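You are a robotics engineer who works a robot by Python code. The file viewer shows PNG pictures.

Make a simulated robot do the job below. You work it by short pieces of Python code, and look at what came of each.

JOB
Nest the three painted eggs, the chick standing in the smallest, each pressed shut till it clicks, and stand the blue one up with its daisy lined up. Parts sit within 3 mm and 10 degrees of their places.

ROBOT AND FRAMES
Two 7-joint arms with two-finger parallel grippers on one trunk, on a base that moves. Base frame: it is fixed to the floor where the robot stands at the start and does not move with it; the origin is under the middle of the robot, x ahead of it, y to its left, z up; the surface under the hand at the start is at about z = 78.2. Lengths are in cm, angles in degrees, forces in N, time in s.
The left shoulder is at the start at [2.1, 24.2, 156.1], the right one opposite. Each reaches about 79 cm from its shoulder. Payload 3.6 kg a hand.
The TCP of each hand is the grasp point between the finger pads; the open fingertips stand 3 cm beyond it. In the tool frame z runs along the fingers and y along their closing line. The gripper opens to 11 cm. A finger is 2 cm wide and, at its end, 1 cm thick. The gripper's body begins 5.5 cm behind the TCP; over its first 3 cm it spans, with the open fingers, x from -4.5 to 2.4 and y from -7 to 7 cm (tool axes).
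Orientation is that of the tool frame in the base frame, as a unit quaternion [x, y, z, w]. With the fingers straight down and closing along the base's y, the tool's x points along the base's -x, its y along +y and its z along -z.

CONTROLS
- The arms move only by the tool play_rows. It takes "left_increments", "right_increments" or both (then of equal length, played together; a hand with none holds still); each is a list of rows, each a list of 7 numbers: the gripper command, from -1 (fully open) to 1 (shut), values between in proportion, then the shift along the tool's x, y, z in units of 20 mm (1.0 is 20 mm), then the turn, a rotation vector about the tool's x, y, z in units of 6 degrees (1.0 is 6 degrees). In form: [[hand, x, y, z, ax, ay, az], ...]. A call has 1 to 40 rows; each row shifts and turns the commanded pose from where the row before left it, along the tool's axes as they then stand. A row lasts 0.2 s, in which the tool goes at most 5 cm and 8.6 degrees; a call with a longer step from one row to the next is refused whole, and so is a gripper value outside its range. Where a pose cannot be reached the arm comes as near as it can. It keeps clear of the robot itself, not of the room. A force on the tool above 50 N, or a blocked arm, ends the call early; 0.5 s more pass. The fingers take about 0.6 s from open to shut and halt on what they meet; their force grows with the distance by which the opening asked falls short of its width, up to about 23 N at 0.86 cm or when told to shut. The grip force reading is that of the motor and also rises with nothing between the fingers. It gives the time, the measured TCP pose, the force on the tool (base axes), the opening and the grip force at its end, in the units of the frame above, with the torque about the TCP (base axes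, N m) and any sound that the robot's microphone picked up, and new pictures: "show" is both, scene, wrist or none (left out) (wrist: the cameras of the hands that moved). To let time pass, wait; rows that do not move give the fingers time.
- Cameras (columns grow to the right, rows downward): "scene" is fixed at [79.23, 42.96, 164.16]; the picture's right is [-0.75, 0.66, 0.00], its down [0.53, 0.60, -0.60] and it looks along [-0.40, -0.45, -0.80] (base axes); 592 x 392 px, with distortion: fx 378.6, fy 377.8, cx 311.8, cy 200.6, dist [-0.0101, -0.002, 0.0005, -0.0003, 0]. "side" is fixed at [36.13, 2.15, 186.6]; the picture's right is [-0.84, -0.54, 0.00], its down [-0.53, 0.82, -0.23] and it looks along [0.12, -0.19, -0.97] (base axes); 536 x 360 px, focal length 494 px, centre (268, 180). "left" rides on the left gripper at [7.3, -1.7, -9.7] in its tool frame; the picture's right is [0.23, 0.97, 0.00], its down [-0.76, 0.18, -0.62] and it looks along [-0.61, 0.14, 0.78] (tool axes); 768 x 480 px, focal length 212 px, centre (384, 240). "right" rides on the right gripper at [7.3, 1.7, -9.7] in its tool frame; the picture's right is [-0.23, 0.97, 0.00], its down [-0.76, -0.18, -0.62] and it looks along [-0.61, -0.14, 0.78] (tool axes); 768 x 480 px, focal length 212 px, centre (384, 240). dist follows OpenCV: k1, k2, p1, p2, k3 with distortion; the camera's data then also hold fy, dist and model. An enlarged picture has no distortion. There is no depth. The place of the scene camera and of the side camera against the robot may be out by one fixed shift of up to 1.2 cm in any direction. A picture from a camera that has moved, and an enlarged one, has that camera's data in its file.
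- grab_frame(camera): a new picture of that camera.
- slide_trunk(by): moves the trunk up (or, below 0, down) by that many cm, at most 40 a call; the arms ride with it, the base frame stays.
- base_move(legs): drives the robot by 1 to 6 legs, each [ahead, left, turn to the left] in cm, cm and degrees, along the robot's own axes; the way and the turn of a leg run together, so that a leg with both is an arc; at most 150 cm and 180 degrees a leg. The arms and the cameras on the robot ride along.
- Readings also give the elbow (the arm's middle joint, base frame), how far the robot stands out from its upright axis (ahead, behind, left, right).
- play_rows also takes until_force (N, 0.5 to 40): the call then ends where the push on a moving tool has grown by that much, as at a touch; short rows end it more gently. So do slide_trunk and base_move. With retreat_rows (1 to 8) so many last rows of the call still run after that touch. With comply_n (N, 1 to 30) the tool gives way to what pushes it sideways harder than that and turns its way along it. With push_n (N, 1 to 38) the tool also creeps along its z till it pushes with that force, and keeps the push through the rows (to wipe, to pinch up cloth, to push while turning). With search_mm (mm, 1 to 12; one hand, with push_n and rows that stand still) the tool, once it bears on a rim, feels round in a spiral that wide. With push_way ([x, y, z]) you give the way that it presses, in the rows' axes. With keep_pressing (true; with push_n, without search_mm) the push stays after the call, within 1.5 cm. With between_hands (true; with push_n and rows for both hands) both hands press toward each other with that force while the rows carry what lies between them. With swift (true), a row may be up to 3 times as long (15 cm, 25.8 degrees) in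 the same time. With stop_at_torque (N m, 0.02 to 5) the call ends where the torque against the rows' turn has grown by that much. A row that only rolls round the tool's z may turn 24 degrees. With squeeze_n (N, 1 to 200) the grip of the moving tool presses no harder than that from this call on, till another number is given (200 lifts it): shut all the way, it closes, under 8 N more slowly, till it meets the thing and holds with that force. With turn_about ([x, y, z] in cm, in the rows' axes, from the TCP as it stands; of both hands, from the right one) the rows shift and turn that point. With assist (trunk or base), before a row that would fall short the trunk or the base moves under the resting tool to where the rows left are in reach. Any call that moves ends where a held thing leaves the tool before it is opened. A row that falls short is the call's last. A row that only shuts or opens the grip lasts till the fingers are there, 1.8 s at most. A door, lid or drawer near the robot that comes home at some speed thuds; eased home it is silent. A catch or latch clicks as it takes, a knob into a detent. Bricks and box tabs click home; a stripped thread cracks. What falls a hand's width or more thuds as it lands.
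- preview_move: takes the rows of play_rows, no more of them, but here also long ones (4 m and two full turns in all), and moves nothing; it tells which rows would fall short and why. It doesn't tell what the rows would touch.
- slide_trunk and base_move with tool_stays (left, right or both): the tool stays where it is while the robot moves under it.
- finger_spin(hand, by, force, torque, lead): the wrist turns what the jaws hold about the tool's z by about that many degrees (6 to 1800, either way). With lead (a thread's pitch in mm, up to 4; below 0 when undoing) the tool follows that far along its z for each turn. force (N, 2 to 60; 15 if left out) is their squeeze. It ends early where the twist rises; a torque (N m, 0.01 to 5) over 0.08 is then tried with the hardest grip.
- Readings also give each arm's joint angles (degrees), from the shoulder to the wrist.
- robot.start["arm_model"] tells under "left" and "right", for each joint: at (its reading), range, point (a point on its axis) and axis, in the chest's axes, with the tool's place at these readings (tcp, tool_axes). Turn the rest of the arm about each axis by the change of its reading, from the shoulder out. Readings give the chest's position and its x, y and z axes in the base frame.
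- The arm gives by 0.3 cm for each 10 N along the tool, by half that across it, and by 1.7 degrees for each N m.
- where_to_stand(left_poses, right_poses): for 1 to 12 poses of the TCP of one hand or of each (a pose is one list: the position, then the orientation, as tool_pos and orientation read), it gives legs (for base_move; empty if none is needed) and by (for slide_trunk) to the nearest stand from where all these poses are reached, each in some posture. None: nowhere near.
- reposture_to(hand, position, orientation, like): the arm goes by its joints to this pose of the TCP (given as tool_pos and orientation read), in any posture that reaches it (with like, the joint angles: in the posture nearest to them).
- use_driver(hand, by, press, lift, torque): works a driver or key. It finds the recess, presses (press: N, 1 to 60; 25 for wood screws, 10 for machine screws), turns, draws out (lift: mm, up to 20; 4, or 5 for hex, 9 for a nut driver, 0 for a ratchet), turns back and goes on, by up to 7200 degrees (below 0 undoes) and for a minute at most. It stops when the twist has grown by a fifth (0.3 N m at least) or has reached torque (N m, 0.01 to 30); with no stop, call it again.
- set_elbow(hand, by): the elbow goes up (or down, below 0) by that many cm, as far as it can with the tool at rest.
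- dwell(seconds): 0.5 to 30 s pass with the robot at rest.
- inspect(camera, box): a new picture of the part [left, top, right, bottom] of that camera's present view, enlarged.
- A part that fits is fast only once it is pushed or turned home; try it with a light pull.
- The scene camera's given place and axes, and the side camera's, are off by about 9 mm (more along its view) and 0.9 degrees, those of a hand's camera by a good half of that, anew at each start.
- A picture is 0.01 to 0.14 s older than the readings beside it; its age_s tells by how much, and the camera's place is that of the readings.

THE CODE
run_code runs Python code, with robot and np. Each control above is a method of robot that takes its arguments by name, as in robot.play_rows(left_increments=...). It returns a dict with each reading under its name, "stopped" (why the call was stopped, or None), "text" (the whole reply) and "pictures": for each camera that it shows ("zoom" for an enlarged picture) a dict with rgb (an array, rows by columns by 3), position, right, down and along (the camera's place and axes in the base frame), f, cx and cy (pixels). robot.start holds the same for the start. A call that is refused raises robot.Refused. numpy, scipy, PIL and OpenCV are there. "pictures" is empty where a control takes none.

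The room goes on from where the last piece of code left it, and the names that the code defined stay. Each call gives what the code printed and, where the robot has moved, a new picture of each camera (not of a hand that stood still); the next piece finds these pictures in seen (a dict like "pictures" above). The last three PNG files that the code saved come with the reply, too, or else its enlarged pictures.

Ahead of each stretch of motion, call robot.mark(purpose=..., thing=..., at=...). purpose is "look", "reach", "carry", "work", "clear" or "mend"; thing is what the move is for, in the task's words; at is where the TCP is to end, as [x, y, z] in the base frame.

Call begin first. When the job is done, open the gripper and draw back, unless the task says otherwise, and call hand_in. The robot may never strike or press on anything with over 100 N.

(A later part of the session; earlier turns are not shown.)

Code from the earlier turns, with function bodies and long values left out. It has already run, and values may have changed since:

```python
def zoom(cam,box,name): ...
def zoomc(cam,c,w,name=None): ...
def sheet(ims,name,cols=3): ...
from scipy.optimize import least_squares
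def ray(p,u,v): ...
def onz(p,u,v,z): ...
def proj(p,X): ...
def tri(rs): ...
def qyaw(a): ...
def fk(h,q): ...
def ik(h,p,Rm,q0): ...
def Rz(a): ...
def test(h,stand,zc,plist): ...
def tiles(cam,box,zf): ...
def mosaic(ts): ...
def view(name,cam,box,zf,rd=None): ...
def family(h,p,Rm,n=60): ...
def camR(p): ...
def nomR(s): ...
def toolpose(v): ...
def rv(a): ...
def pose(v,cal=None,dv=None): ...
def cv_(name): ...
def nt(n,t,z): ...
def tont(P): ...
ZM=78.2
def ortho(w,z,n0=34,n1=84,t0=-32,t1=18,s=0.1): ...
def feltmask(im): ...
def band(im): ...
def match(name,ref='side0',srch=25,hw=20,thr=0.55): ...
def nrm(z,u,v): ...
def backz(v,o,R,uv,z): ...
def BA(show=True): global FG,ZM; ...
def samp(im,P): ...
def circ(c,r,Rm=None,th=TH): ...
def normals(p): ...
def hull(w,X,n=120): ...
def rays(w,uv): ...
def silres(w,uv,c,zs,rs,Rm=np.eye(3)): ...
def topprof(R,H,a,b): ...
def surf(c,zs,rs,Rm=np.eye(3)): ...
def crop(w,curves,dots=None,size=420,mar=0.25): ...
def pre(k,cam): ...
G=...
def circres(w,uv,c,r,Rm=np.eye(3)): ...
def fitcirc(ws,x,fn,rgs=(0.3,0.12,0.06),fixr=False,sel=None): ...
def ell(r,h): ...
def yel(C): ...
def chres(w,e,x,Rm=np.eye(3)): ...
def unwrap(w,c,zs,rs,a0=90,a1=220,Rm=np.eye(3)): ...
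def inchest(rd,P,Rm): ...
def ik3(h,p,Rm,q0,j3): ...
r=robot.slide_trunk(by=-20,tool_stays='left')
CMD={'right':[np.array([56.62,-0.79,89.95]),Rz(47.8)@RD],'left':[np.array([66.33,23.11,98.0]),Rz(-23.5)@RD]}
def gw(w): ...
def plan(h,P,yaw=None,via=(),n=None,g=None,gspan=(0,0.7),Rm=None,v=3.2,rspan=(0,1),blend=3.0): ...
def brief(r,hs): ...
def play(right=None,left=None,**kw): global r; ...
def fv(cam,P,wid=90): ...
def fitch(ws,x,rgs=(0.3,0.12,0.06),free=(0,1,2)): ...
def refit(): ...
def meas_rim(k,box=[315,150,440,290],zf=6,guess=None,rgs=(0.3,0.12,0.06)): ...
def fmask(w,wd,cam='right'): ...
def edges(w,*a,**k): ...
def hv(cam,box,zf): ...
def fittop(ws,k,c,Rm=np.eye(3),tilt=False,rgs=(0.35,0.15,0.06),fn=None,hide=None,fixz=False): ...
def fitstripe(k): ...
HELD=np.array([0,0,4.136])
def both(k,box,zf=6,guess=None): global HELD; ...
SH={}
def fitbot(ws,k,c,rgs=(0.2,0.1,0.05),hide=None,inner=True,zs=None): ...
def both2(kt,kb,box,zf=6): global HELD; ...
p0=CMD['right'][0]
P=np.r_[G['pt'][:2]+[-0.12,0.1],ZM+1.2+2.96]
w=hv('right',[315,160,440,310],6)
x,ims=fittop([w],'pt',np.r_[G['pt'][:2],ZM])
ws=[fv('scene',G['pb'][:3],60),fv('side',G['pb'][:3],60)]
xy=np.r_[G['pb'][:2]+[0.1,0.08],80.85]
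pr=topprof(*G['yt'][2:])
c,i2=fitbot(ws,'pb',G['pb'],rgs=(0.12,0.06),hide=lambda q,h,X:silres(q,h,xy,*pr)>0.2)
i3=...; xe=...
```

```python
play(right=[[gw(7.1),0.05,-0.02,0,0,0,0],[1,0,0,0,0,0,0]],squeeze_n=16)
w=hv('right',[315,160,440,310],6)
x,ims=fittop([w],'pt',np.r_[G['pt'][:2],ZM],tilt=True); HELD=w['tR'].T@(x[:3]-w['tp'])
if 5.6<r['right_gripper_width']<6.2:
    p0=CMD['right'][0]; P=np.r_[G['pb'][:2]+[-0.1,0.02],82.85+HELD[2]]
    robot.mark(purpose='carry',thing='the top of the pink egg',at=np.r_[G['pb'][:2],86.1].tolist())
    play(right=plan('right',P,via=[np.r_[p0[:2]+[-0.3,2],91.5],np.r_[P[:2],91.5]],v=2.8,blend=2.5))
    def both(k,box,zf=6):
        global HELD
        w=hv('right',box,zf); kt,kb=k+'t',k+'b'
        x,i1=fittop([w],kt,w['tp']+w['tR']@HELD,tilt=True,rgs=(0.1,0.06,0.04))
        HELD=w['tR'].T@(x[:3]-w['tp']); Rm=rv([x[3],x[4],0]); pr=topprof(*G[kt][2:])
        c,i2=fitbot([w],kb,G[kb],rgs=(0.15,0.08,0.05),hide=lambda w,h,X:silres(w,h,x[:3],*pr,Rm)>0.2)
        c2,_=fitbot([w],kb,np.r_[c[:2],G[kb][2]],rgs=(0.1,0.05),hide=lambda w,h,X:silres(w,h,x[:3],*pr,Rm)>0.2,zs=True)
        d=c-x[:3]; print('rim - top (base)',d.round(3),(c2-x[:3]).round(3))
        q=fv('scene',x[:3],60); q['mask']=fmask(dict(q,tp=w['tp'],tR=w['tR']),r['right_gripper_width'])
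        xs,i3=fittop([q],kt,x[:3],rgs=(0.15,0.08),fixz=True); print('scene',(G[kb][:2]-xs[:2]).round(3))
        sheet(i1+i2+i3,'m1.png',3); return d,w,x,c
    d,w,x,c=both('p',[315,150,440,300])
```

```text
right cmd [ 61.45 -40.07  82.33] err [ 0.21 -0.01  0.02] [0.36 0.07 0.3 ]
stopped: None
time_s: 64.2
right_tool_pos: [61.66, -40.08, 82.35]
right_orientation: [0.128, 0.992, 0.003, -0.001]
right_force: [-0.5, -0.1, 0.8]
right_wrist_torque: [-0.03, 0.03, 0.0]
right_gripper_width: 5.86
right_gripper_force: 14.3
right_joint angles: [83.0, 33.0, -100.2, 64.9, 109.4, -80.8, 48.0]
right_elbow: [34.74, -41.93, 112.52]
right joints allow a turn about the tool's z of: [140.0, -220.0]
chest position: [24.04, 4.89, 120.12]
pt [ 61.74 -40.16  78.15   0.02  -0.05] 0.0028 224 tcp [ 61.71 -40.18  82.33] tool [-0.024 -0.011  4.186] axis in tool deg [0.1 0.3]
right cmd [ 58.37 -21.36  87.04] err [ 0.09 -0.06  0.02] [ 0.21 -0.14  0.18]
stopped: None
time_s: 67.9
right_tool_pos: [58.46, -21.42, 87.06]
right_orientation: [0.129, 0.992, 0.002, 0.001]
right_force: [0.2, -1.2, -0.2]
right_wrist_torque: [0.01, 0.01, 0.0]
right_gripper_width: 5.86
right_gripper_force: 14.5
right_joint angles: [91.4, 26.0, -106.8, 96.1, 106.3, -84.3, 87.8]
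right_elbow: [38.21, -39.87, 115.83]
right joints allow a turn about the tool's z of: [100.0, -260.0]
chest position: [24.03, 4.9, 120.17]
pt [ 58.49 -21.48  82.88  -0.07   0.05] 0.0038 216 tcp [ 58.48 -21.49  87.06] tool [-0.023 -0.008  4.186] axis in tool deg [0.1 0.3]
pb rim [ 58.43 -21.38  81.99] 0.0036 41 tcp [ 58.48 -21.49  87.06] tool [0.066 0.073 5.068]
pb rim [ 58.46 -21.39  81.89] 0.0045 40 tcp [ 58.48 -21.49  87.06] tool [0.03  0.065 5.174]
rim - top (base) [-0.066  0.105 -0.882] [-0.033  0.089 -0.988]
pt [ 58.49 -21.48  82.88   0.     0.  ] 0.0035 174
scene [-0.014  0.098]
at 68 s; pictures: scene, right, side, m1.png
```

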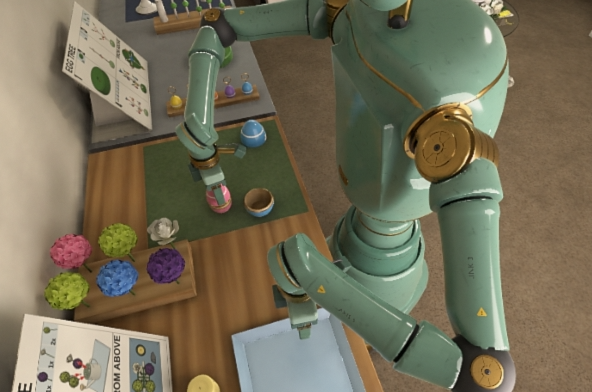

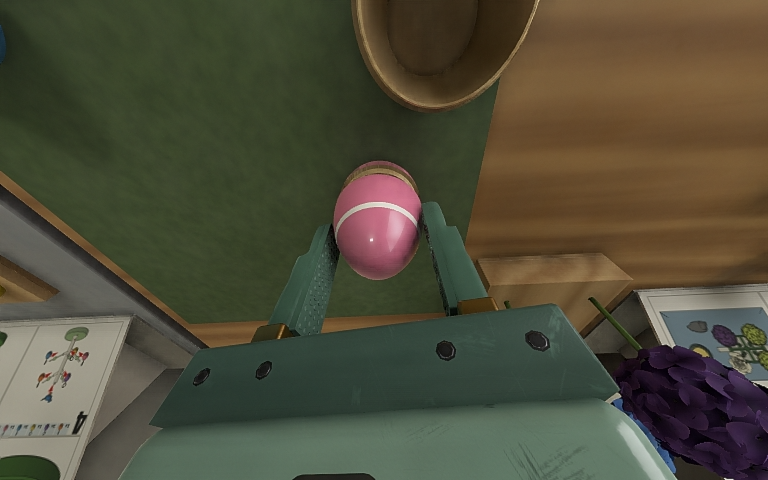

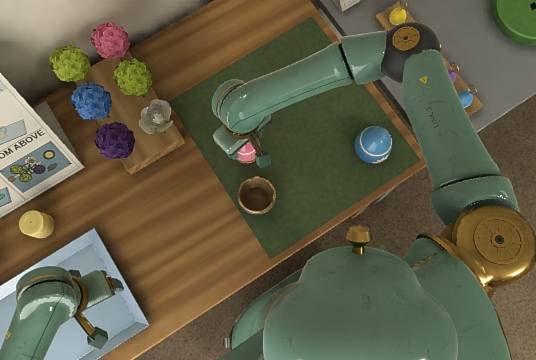

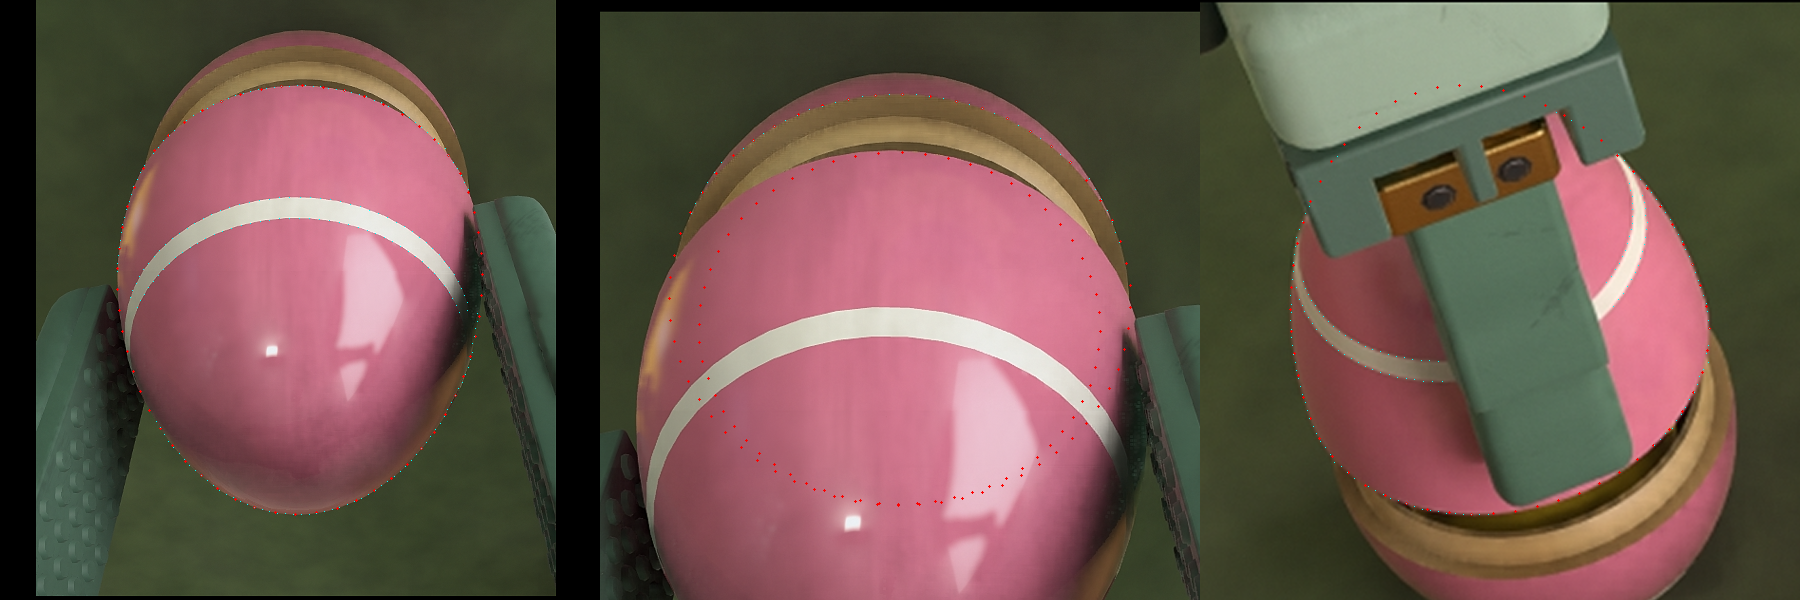

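```python
p0=CMD['right'][0]; P=p0+[-0.03,0.06,-1.66]
robot.mark(purpose='work',thing='the pink egg',at=P.tolist())
play(right=plan('right',P,via=[p0+[-0.03,0.06,-0.3]],n=8),until_force=8)
w=hv('right',[315,155,440,305],6); q=fv('scene',G['pb'][:3],60)
x,i1=fittop([w],'pt',w['tp']+w['tR']@HELD,tilt=True,rgs=(0.1,0.06,0.04))
sheet([w['rgb'],q['rgb']],'m1.png',2)
```

```text
right cmd [ 58.34 -21.3   85.38] err [ 0.06 -0.08  0.08] [ 0.1  -0.13  0.18]
stopped: None
time_s: 69.8
right_tool_pos: [58.4, -21.38, 85.46]
right_orientation: [0.129, 0.992, 0.001, 0.001]
right_force: [0.5, 0.0, 1.6]
right_wrist_torque: [0.01, -0.08, 0.0]
right_gripper_width: 5.86
right_gripper_force: 14.5
right_joint angles: [89.4, 25.4, -107.1, 94.6, 104.1, -83.0, 87.1]
right_elbow: [38.41, -39.65, 114.87]
right joints allow a turn about the tool's z of: [100.0, -260.0]
chest position: [23.94, 4.79, 120.05]
heard: snap
pt [ 58.52 -21.4   81.3   -0.06   0.15] 0.0043 214 tcp [ 58.51 -21.4   85.48] tool [-0.02  -0.007  4.186] axis in tool deg [-0.1  0.3]
at 70 s; pictures: scene, right, side, m1.png
```

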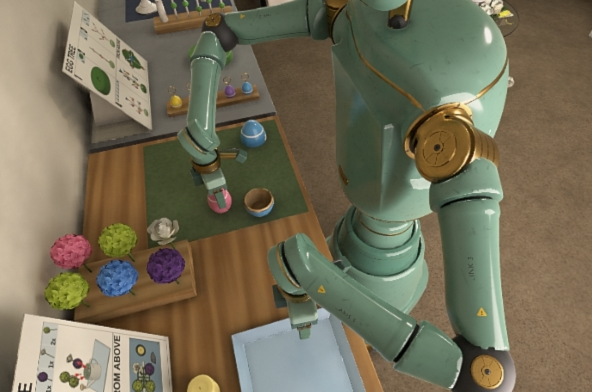

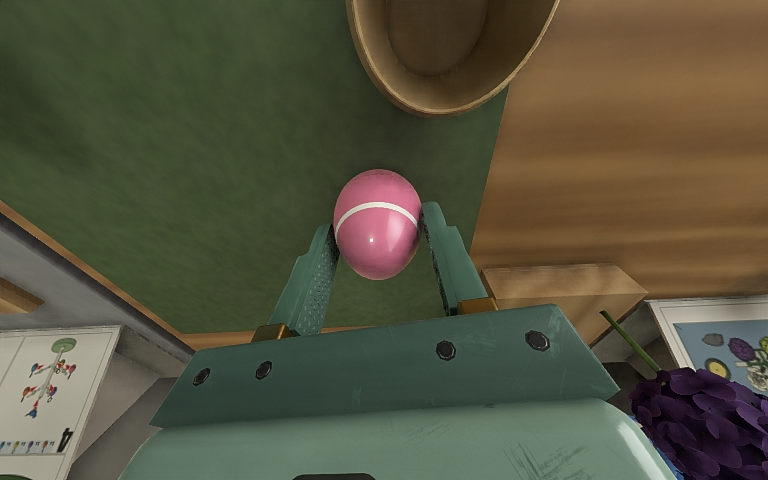

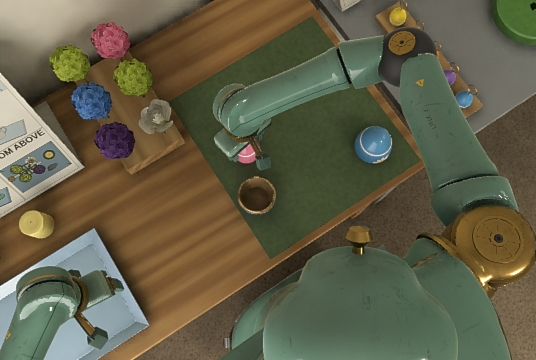

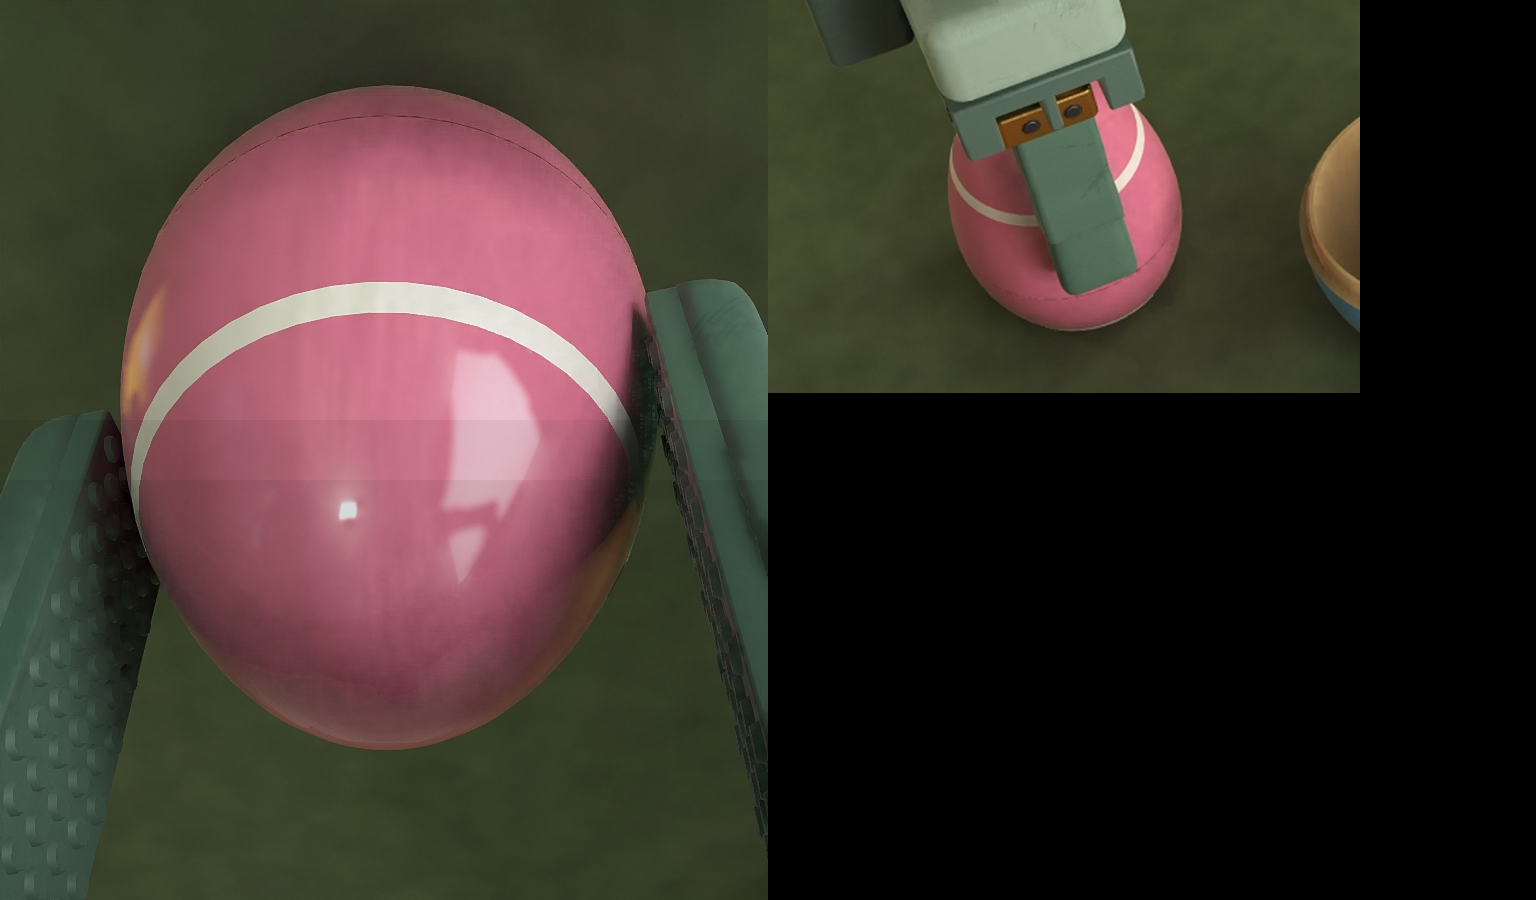

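```python
p0=CMD['right'][0]
robot.mark(purpose='work',thing='the pink egg',at=(p0+[0,0,1.2]).tolist())
play(right=plan('right',p0+[0,0,1.2],n=3))
w=hv('right',[315,155,440,305],6); q=fv('scene',G['pb'][:3],60)
x,i1=fittop([w],'pt',w['tp']+w['tR']@HELD,tilt=True,rgs=(0.1,0.06,0.04))
sheet([w['rgb'],q['rgb']],'m1.png',2)
```

```text
right cmd [ 58.34 -21.3   86.58] err [ 0.15 -0.16  0.04] [ 0.21 -0.14  0.18]
stopped: None
time_s: 70.8
right_tool_pos: [58.49, -21.46, 86.62]
right_orientation: [0.129, 0.992, 0.002, 0.001]
right_force: [0.4, 0.0, -0.1]
right_wrist_torque: [0.0, 0.03, 0.01]
right_gripper_width: 5.86
right_gripper_force: 14.3
right_joint angles: [90.7, 25.9, -106.9, 95.6, 105.6, -83.9, 87.6]
right_elbow: [38.3, -39.86, 115.31]
right joints allow a turn about the tool's z of: [100.0, -260.0]
chest position: [23.95, 4.78, 120.04]
pt [ 58.47 -21.41  82.33  -0.17   0.03] 0.004 215 tcp [ 58.45 -21.4   86.52] tool [-0.024 -0.011  4.188] axis in tool deg [-0.   0.3]
at 71 s; pictures: scene, right, side, m1.png
```

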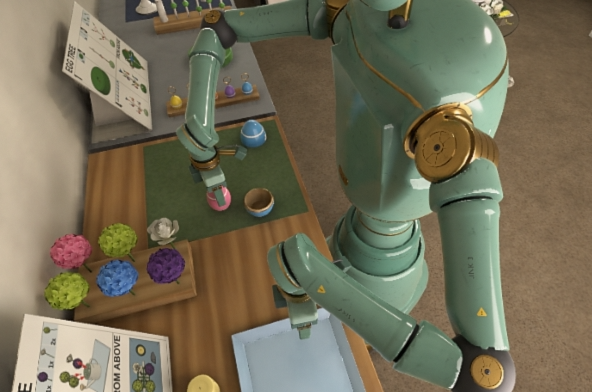

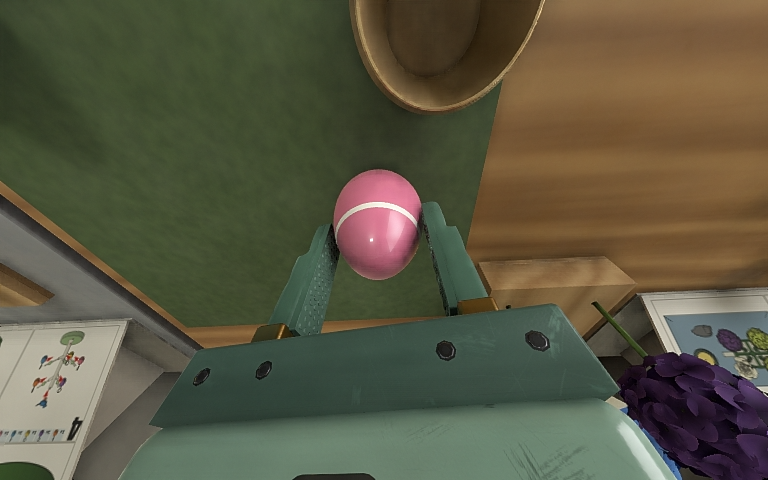

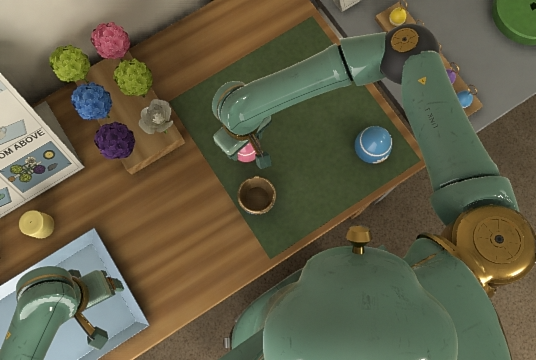

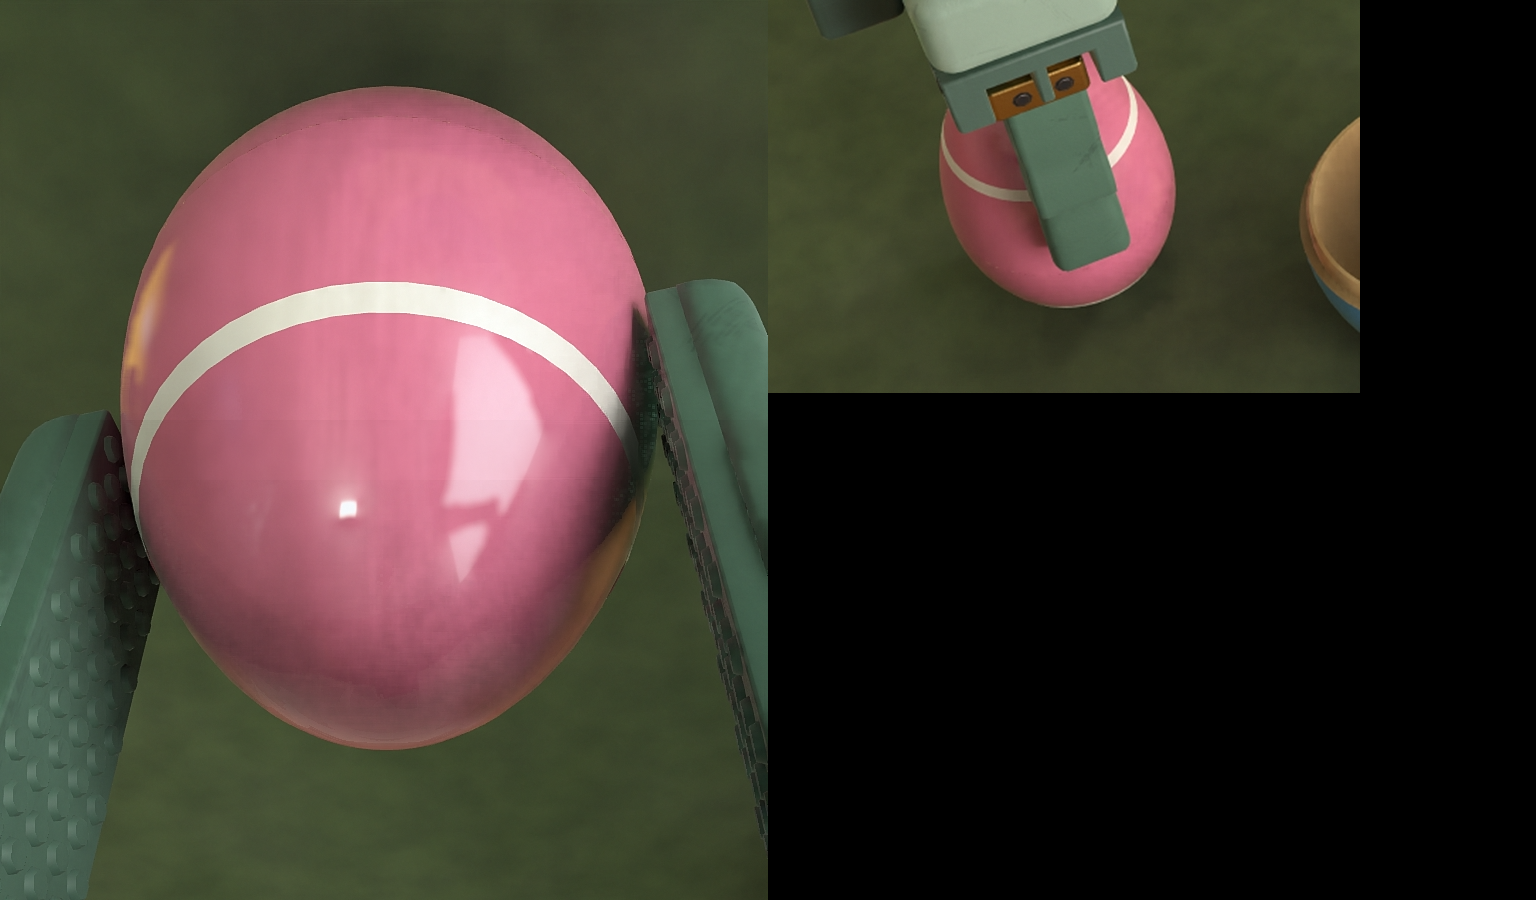

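```python
p0=CMD['right'][0]; P=np.r_[G['bb'][:2]+[-0.15,0.03],89.6]
robot.mark(purpose='carry',thing='the pink egg',at=np.r_[G['bb'][:2],86.0].tolist())
rows=plan('right',P,via=[np.r_[p0[:2],91.9],np.r_[P[:2],91.9]],v=2.0,blend=2.5)
print(robot.preview_move(right_increments=rows)['text'])
play(right=rows)
d,w,x,c=both2('pt','bb',[315,135,442,290])
```

```text
every row is in reach
right cmd [ 50.65 -13.74  89.6 ] err [-0.11 -0.06 -0.02] [ 0.1  -0.13  0.18]
stopped: None
time_s: 73.8
right_tool_pos: [50.54, -13.8, 89.58]
right_orientation: [0.129, 0.992, 0.001, 0.001]
right_force: [0.4, -0.1, -0.1]
right_wrist_torque: [0.02, 0.0, 0.01]
right_gripper_width: 5.86
right_gripper_force: 13.5
right_joint angles: [96.4, 23.1, -110.5, 116.8, 103.7, -85.2, 111.7]
right_elbow: [39.42, -38.63, 118.11]
right joints allow a turn about the tool's z of: [60.0, -290.0]
chest position: [23.96, 4.79, 120.04]
pt [ 50.67 -13.83  85.4    0.     0.27] 0.0053 202 tcp [ 50.66 -13.83  89.58] tool [-0.007 -0.003  4.185] axis in tool deg [-0.3  0.3]
bb rim [ 50.74 -13.71  82.91] 0.0075 87 tcp [ 50.66 -13.83  89.58] tool [-0.044  0.121  6.677]
rim - seam (base) [ 0.069  0.119 -2.491]
at 74 s; pictures: scene, right, side, m1.png
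```

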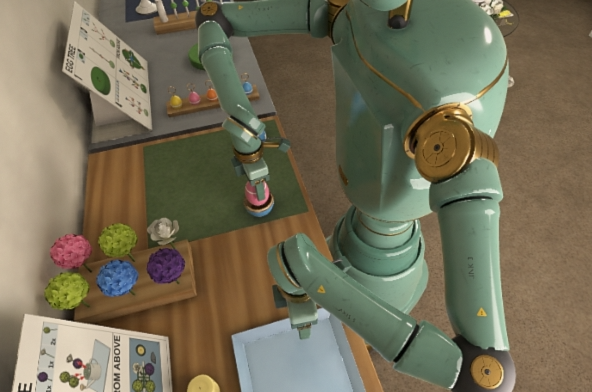

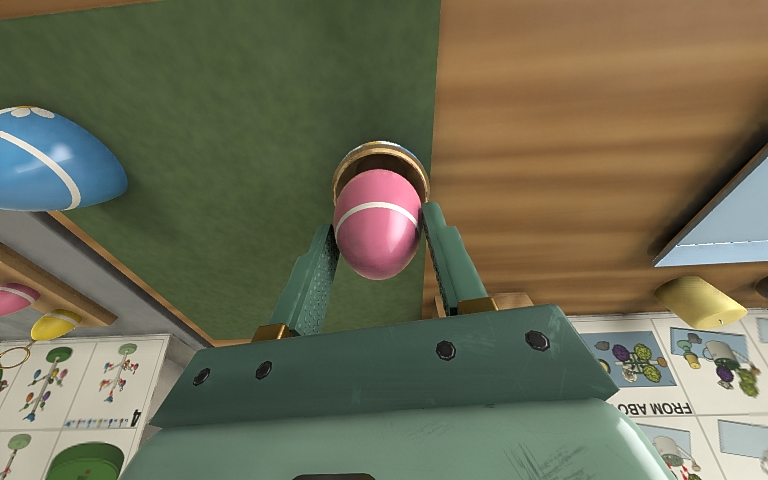

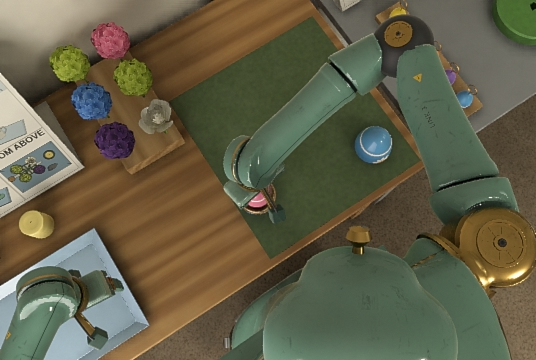

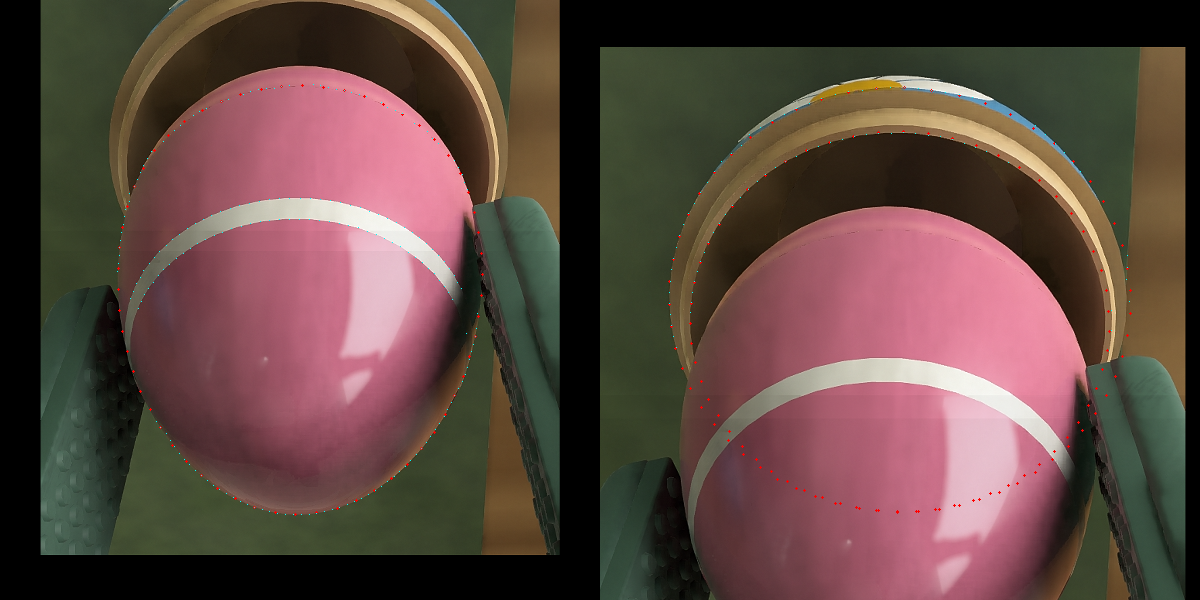

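```python
p0=CMD['right'][0]; P=p0+[0.09,0.03,-3.62]
play(right=plan('right',P,via=[p0+[0.09,0.03,-0.6]],n=10),until_force=3)
w=hv('right',[315,150,442,300],6)
xs=w['tp']+w['tR']@HELD; pr=topprof(*G['pt'][2:])
c,ims=fitbot([w],'bb',G['bb'],rgs=(0.12,0.08,0.05),hide=lambda w,h,X:(silres(w,h,xs,*pr)>0.25)|(((X-xs)@w['tR'][:,0])>0.8)); print((c-xs).round(2)); sheet(ims,'m1.png',1)
```

```text
right cmd [ 50.74 -13.71  85.98] err [-0.03 -0.04  0.12] [ 0.21 -0.14  0.18]
stopped: None
time_s: 76.2
right_tool_pos: [50.71, -13.75, 86.1]
right_orientation: [0.129, 0.992, 0.002, 0.001]
right_force: [0.0, 0.5, 0.3]
right_wrist_torque: [0.02, 0.02, 0.02]
right_gripper_width: 5.86
right_gripper_force: 14.2
right_joint angles: [91.7, 22.2, -112.2, 113.6, 98.2, -83.0, 110.5]
right_elbow: [39.76, -38.45, 115.82]
right joints allow a turn about the tool's z of: [60.0, -280.0]
chest position: [23.94, 4.79, 120.05]
bb rim [ 50.8  -13.75  82.72] 0.0041 103 tcp [ 50.75 -13.81  86.  ] tool [-0.043  0.061  3.276]
[0.05 0.05 0.91]
at 76 s; pictures: scene, right, side, m1.png
```

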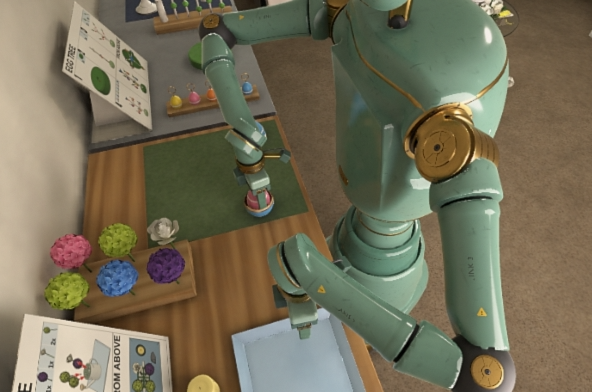

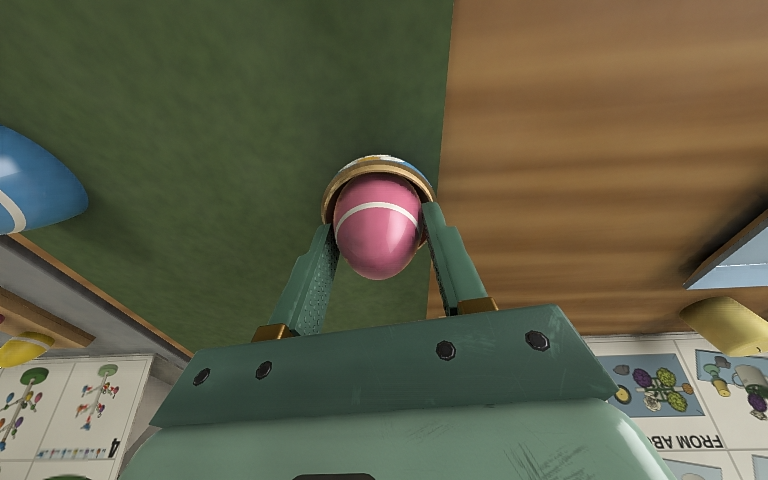

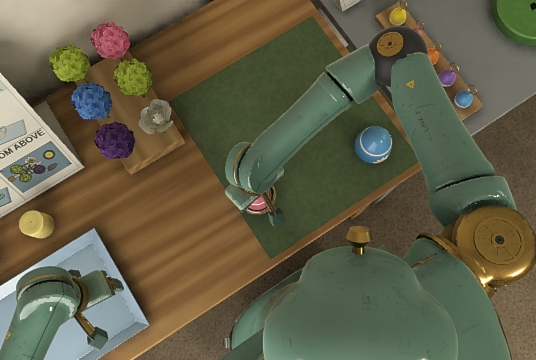

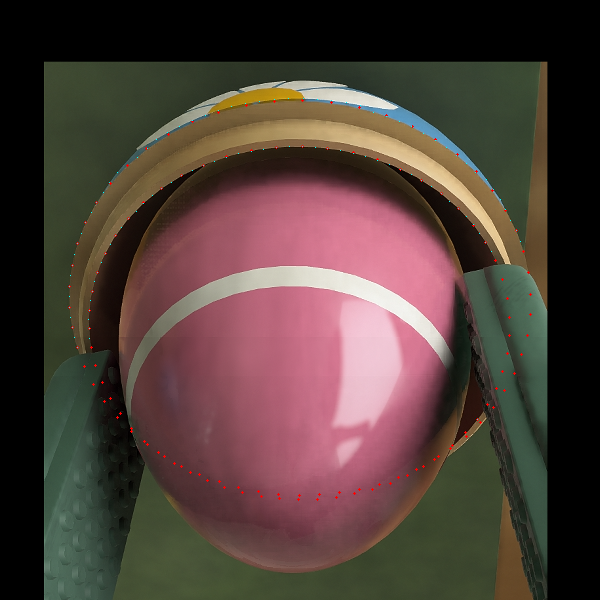

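```python
play(right=[[1,0,0.01,0.06,0,0,0],[gw(7.6),0,0,0,0,0,0]])
p0=CMD['right'][0]; P=np.r_[G['bt'][:2]+[-0.12,0.1],ZM+1.1+2.96]
robot.mark(purpose='reach',thing='the top of the blue egg',at=P.tolist())
rows=plan('right',P,yaw=-26.7,via=[np.r_[p0[:2],92.3],np.r_[P[:2],91.2]],g=gw(10.2),gspan=(0.15,0.5),rspan=(0.2,0.8),blend=2.2)
print(robot.preview_move(right_increments=rows)['text'])
play(right=rows)
w=hv('right',[302,145,455,330],5)
x,ims=fittop([w],'bt',np.r_[G['bt'][:2],ZM],hide=lambda q,h:(h[:,1]-q['cy'])/q['f']*211.8+240<318)
ws=[fv('scene',G['bb'][:3],70),fv('side',G['bb'][:3],70)]
xy=np.r_[G['bb'][:2],81.78]; pr=topprof(*G['pt'][2:])
c,i2=fitbot(ws,'bb',G['bb'],rgs=(0.12,0.06),hide=lambda q,h,X:silres(q,h,xy,*pr)>0.2)
xe,i3=fittop(ws,'pt',xy,rgs=(0.2,0.1,0.06),hide=lambda q,h:(abs(circres(q,h,c,3.75))>0.3)&((circres(q,h,c,3.6)<0)|(h[:,1]<proj(q,c)[1])))
print('pink in blue',(xe[:3]-c).round(2)); G['bb'][:2]=c[:2]
sheet(ims+i3,'m1.png',3)
```

```text
right cmd [ 50.74 -13.69  85.86] err [-0.03 -0.1  -0.01] [ 0.23 -0.03  0.18]
stopped: None
time_s: 76.9
right_tool_pos: [50.71, -13.79, 85.85]
right_orientation: [0.129, 0.992, 0.002, 0.0]
right_force: [0.3, -0.2, -0.4]
right_wrist_torque: [-0.04, 0.03, 0.02]
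right_gripper_width: 7.66
right_gripper_force: 0.1
right_joint angles: [91.5, 22.2, -112.2, 113.4, 98.0, -82.9, 110.3]
right_elbow: [39.72, -38.49, 115.5]
right joints allow a turn about the tool's z of: [60.0, -280.0]
chest position: [23.95, 4.79, 120.04]
every row is in reach
right cmd [ 35.2  -37.98  82.23] err [-0.08 -0.11  0.03] [0.14 0.09 0.1 ]
stopped: None
time_s: 81.3
right_tool_pos: [35.12, -38.09, 82.26]
right_orientation: [0.23, 0.973, 0.001, -0.001]
right_force: [-0.2, 0.6, -0.2]
right_wrist_torque: [0.0, 0.0, -0.01]
right_gripper_width: 10.28
right_gripper_force: 0.1
right_joint angles: [88.3, 75.4, -119.7, 124.1, 83.4, -71.0, 79.2]
right_elbow: [13.43, -49.31, 116.8]
right joints allow a turn about the tool's z of: [90.0, -250.0]
chest position: [23.93, 4.77, 120.04]
bt [ 35.25 -38.08  78.17   0.     0.  ] 0.0045 249 tcp [ 35.26 -38.14  82.24] tool [0.014 0.057 4.066] axis in tool deg [ 0.2 -0. ]
bb rim [ 50.8  -13.77  82.8 ] 0.0059 349
pt [ 50.76 -13.83  81.89   0.     0.  ] 0.0054 481
pink in blue [-0.05 -0.06 -0.9 ]
at 81 s; pictures: scene, right, side, m1.png
```

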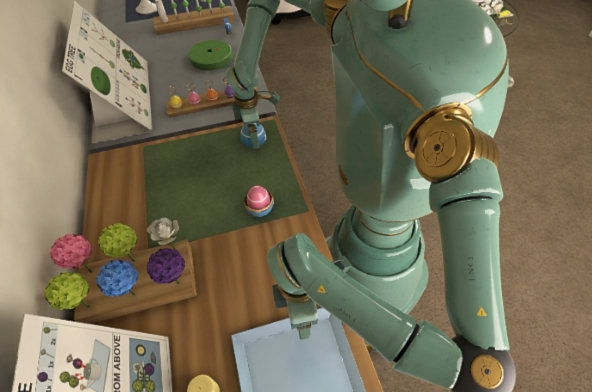

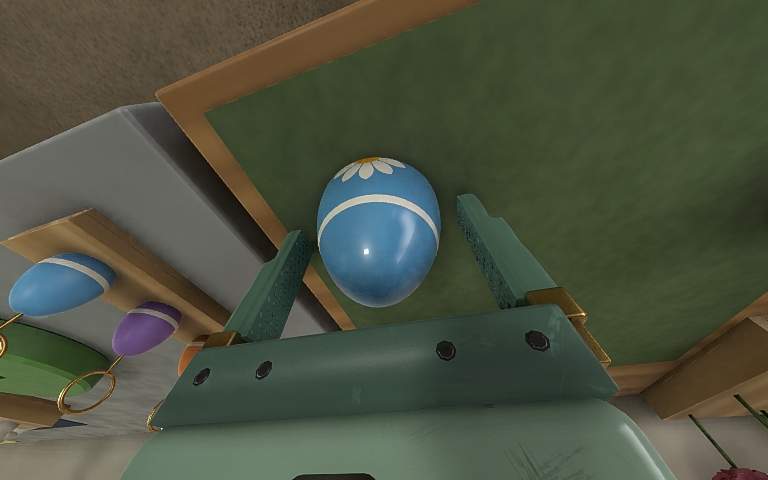

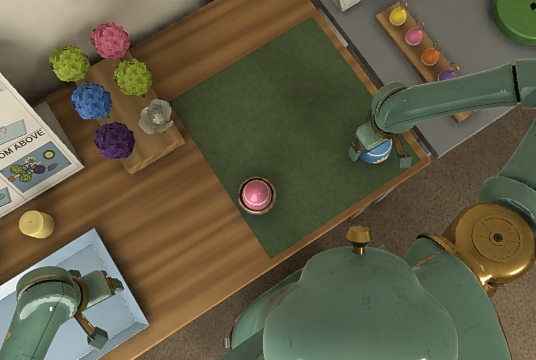

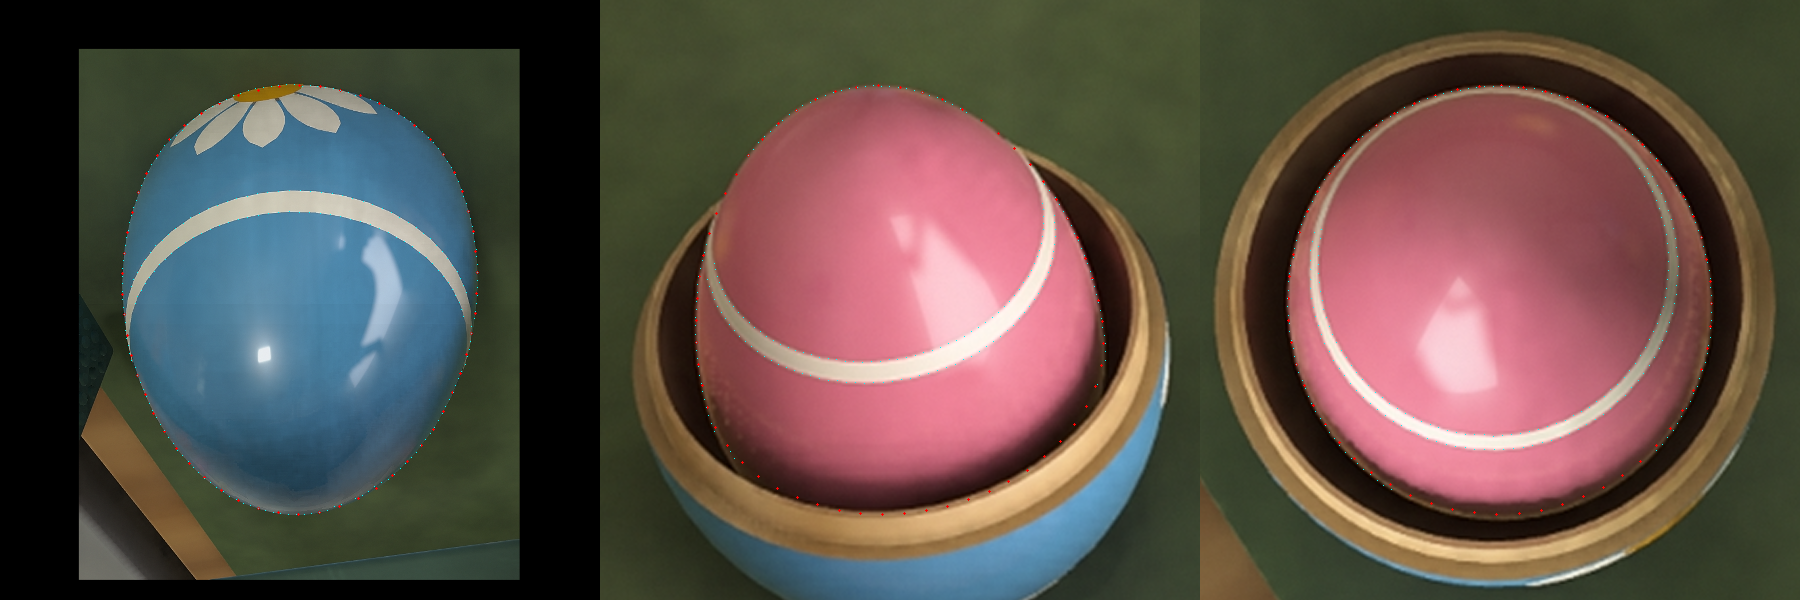

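```python
play(right=[[1,0,0,0,0,0,0]],squeeze_n=16)
w=hv('right',[302,145,455,330],5)
x,ims=fittop([w],'bt',np.r_[G['bt'][:2],ZM],tilt=True); HELD=w['tR'].T@(x[:3]-w['tp'])
if 7.6<r['right_gripper_width']<8.25:
    p0=CMD['right'][0]; P=np.r_[G['bb'][:2]+[-0.05,0.05],83.8+HELD[2]]
    robot.mark(purpose='carry',thing='the top of the blue egg',at=np.r_[G['bb'][:2],86.85].tolist())
    rows=plan('right',P,yaw=-15,via=[np.r_[p0[:2],86],np.r_[P[:2]+[-6,-9.5],93.6],np.r_[P[:2],93.6]],v=2.8,blend=2.2,rspan=(0.1,0.75))
    pv=robot.preview_move(right_increments=rows)['text']; print(len(rows),pv)
    if 'every row' in pv:
        play(right=rows)
        d,w,x,c=both('b',[312,135,445,315],5.7)
        zs=np.arange(2.6,-0.1,-0.0107); rs=np.interp(zs,*topprof(*G['bt'][2:])); a=unwrap(w,x[:3],zs,rs,100,220)
        zs=np.arange(0.3,-1.2,-0.0107); rs=4.106*np.sqrt(1-(np.minimum(zs,0)/5.3)**2); b=unwrap(w,c-[0,0,.606],zs,rs,100,220)
        sheet([a,b],'m2.png',1)
```

```text
right cmd [ 35.2  -37.98  82.23] err [-0.08 -0.08  0.05] [ 0.16  0.2  -0.12]
stopped: None
time_s: 82.4
right_tool_pos: [35.12, -38.06, 82.28]
right_orientation: [0.232, 0.973, 0.001, -0.002]
right_force: [0.2, -1.0, 1.1]
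right_mean force: [-0.17, -0.35, 0.66]
right_wrist_torque: [0.02, -0.02, -0.01]
right_gripper_width: 7.91
right_gripper_force: 15.4
right_joint angles: [90.2, 75.2, -121.8, 124.3, 83.3, -70.5, 79.5]
right_elbow: [13.76, -49.18, 116.93]
right joints allow a turn about the tool's z of: [90.0, -250.0]
chest position: [23.99, 4.8, 120.02]
bt [ 35.21 -38.1   78.16  -0.05   0.05] 0.0053 215 tcp [ 35.25 -38.11  82.26] tool [ 0.025 -0.004  4.095] axis in tool deg [0.2 0. ]
20 every row is in reach
right cmd [ 50.75 -13.72  87.89] err [-0.06 -0.05 -0.15] [0.04 0.34 0.18]
stopped: None
time_s: 86.8
right_tool_pos: [50.69, -13.77, 87.74]
right_orientation: [0.129, 0.992, 0.0, -0.003]
right_force: [-0.2, 0.0, -1.5]
right_wrist_torque: [0.01, 0.0, -0.02]
right_gripper_width: 7.91
right_gripper_force: 15.8
right_joint angles: [95.9, 21.8, -113.1, 115.1, 101.5, -82.2, 110.7]
right_elbow: [40.13, -38.22, 117.74]
right joints allow a turn about the tool's z of: [60.0, -290.0]
chest position: [24.02, 4.82, 119.98]
bt [ 50.73 -13.78  83.67  -0.04   0.25] 0.005 208 tcp [ 50.79 -13.79  87.77] tool [ 0.025 -0.006  4.099] axis in tool deg [0.1 0.1]
bb rim [ 50.62 -13.7   83.26] 0.0151 29 tcp [ 50.79 -13.79  87.77] tool [0.147 0.039 4.515]
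bb rim [ 50.56 -13.74  82.78] 0.0151 25 tcp [ 50.79 -13.79  87.77] tool [ 0.199 -0.017  4.996]
rim - top (base) [-0.109  0.076 -0.415] [-0.177  0.035 -0.896]
bt [ 50.72 -13.86  83.67   0.     0.  ] 0.0053 187
scene [0.086 0.086]
at 87 s; pictures: scene, right, side, m1.png, m2.png
```

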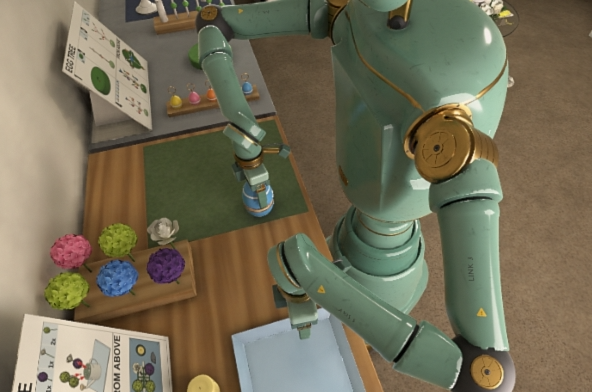

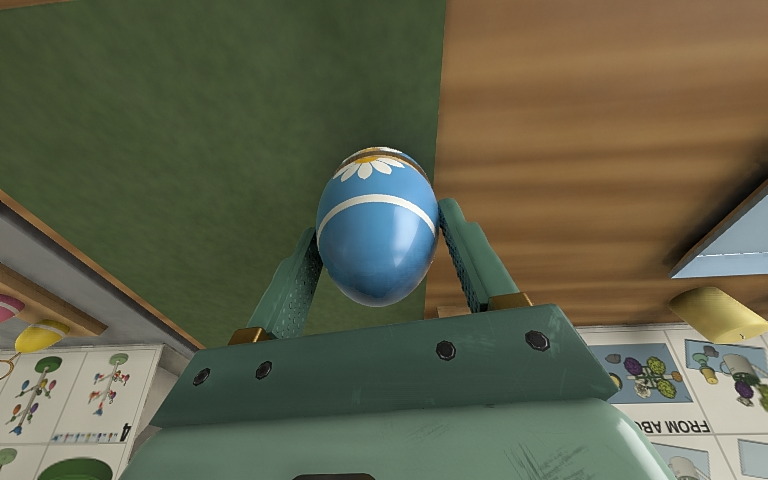

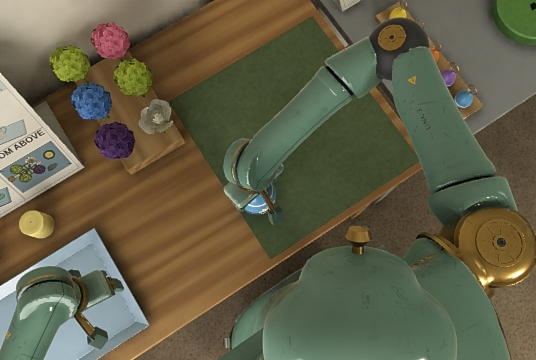

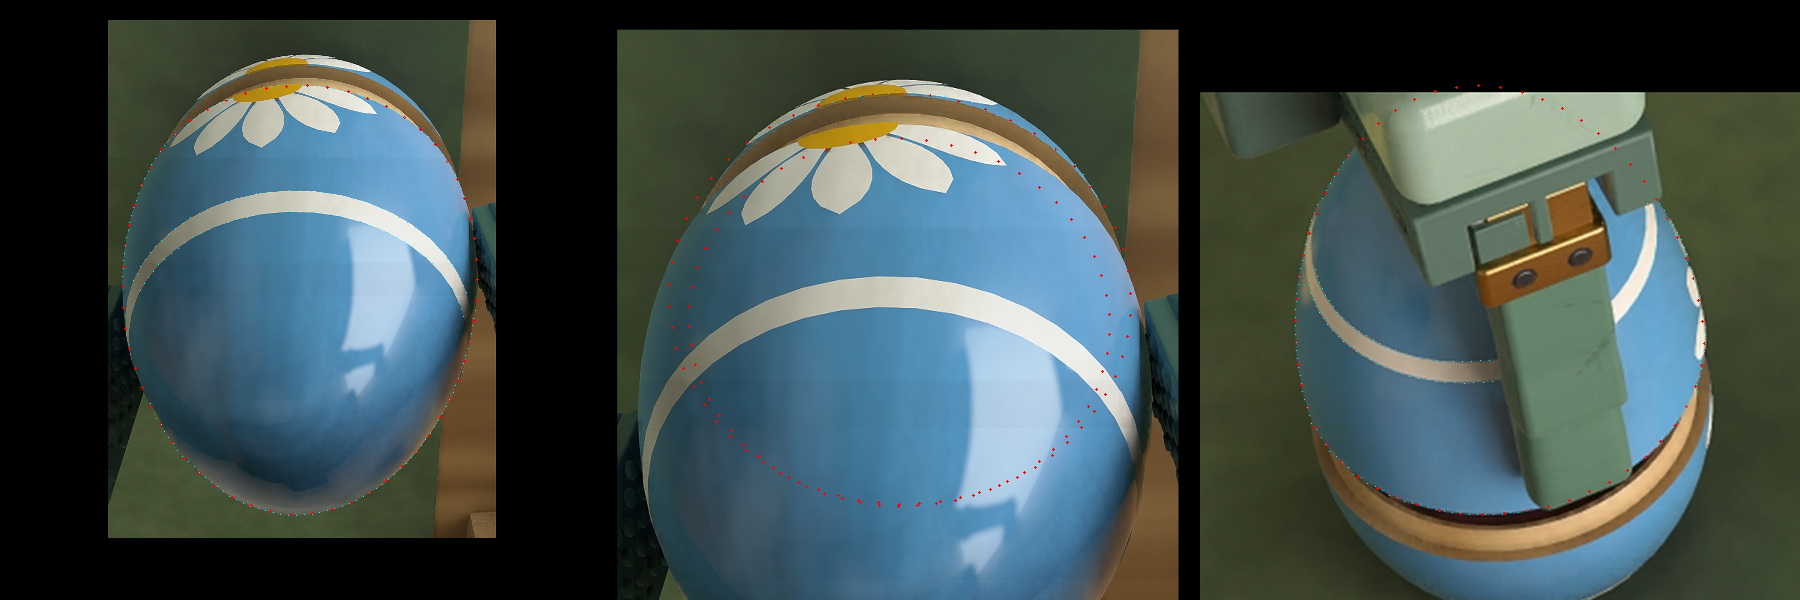

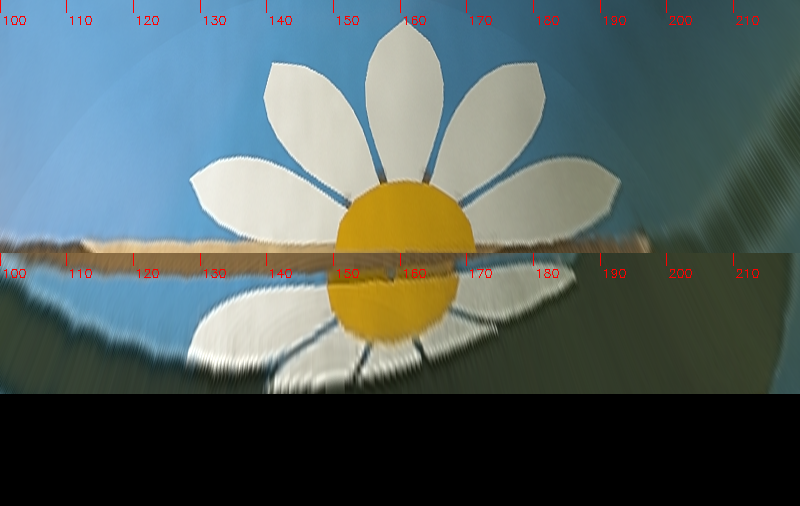

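```python
pr=topprof(*G['bt'][2:]); c=G['bb'][:3]+[0,0,SH['bb'][0]]
def notbrown(C):
    n=C/(C.sum(-1,keepdims=True)+1); return np.minimum(np.linalg.norm(n-[0.45,0.35,0.20],axis=-1),0.16)*1000
for rg in (0.12,0.06,0.04):
    h=proj(w,circ(c,4.106,th=np.linspace(0,2*np.pi,360,endpoint=False))); n=normals(h); m=silres(w,h,x[:3],*pr)>0.12
    e=edges(w,h[m],n[m],rg*w['f']/14,notbrown,thr=10)
    s=least_squares(lambda y:circres(w,e,np.r_[y,c[2]],4.106),c[:2],loss='soft_l1',f_scale=.01); c[:2]=s.x
print(c.round(3),len(e),np.median(abs(s.fun)),(c-x[:3]).round(3))
s2=least_squares(lambda y:circres(w,e,y,4.106),c,loss='soft_l1',f_scale=.01); print((s2.x-x[:3]).round(3))
b=unwrap(w,c,zs,rs,100,220)
sheet([a,b,crop(w,[h[m]],e,800,0.1)[200:560]],'m2.png',1)
```

```text
[ 50.8   -13.749  82.168] 102 0.004349013043529927 [ 0.066  0.031 -1.505]
[ 0.084  0.021 -1.59 ]
at 87 s; pictures: m2.png
```

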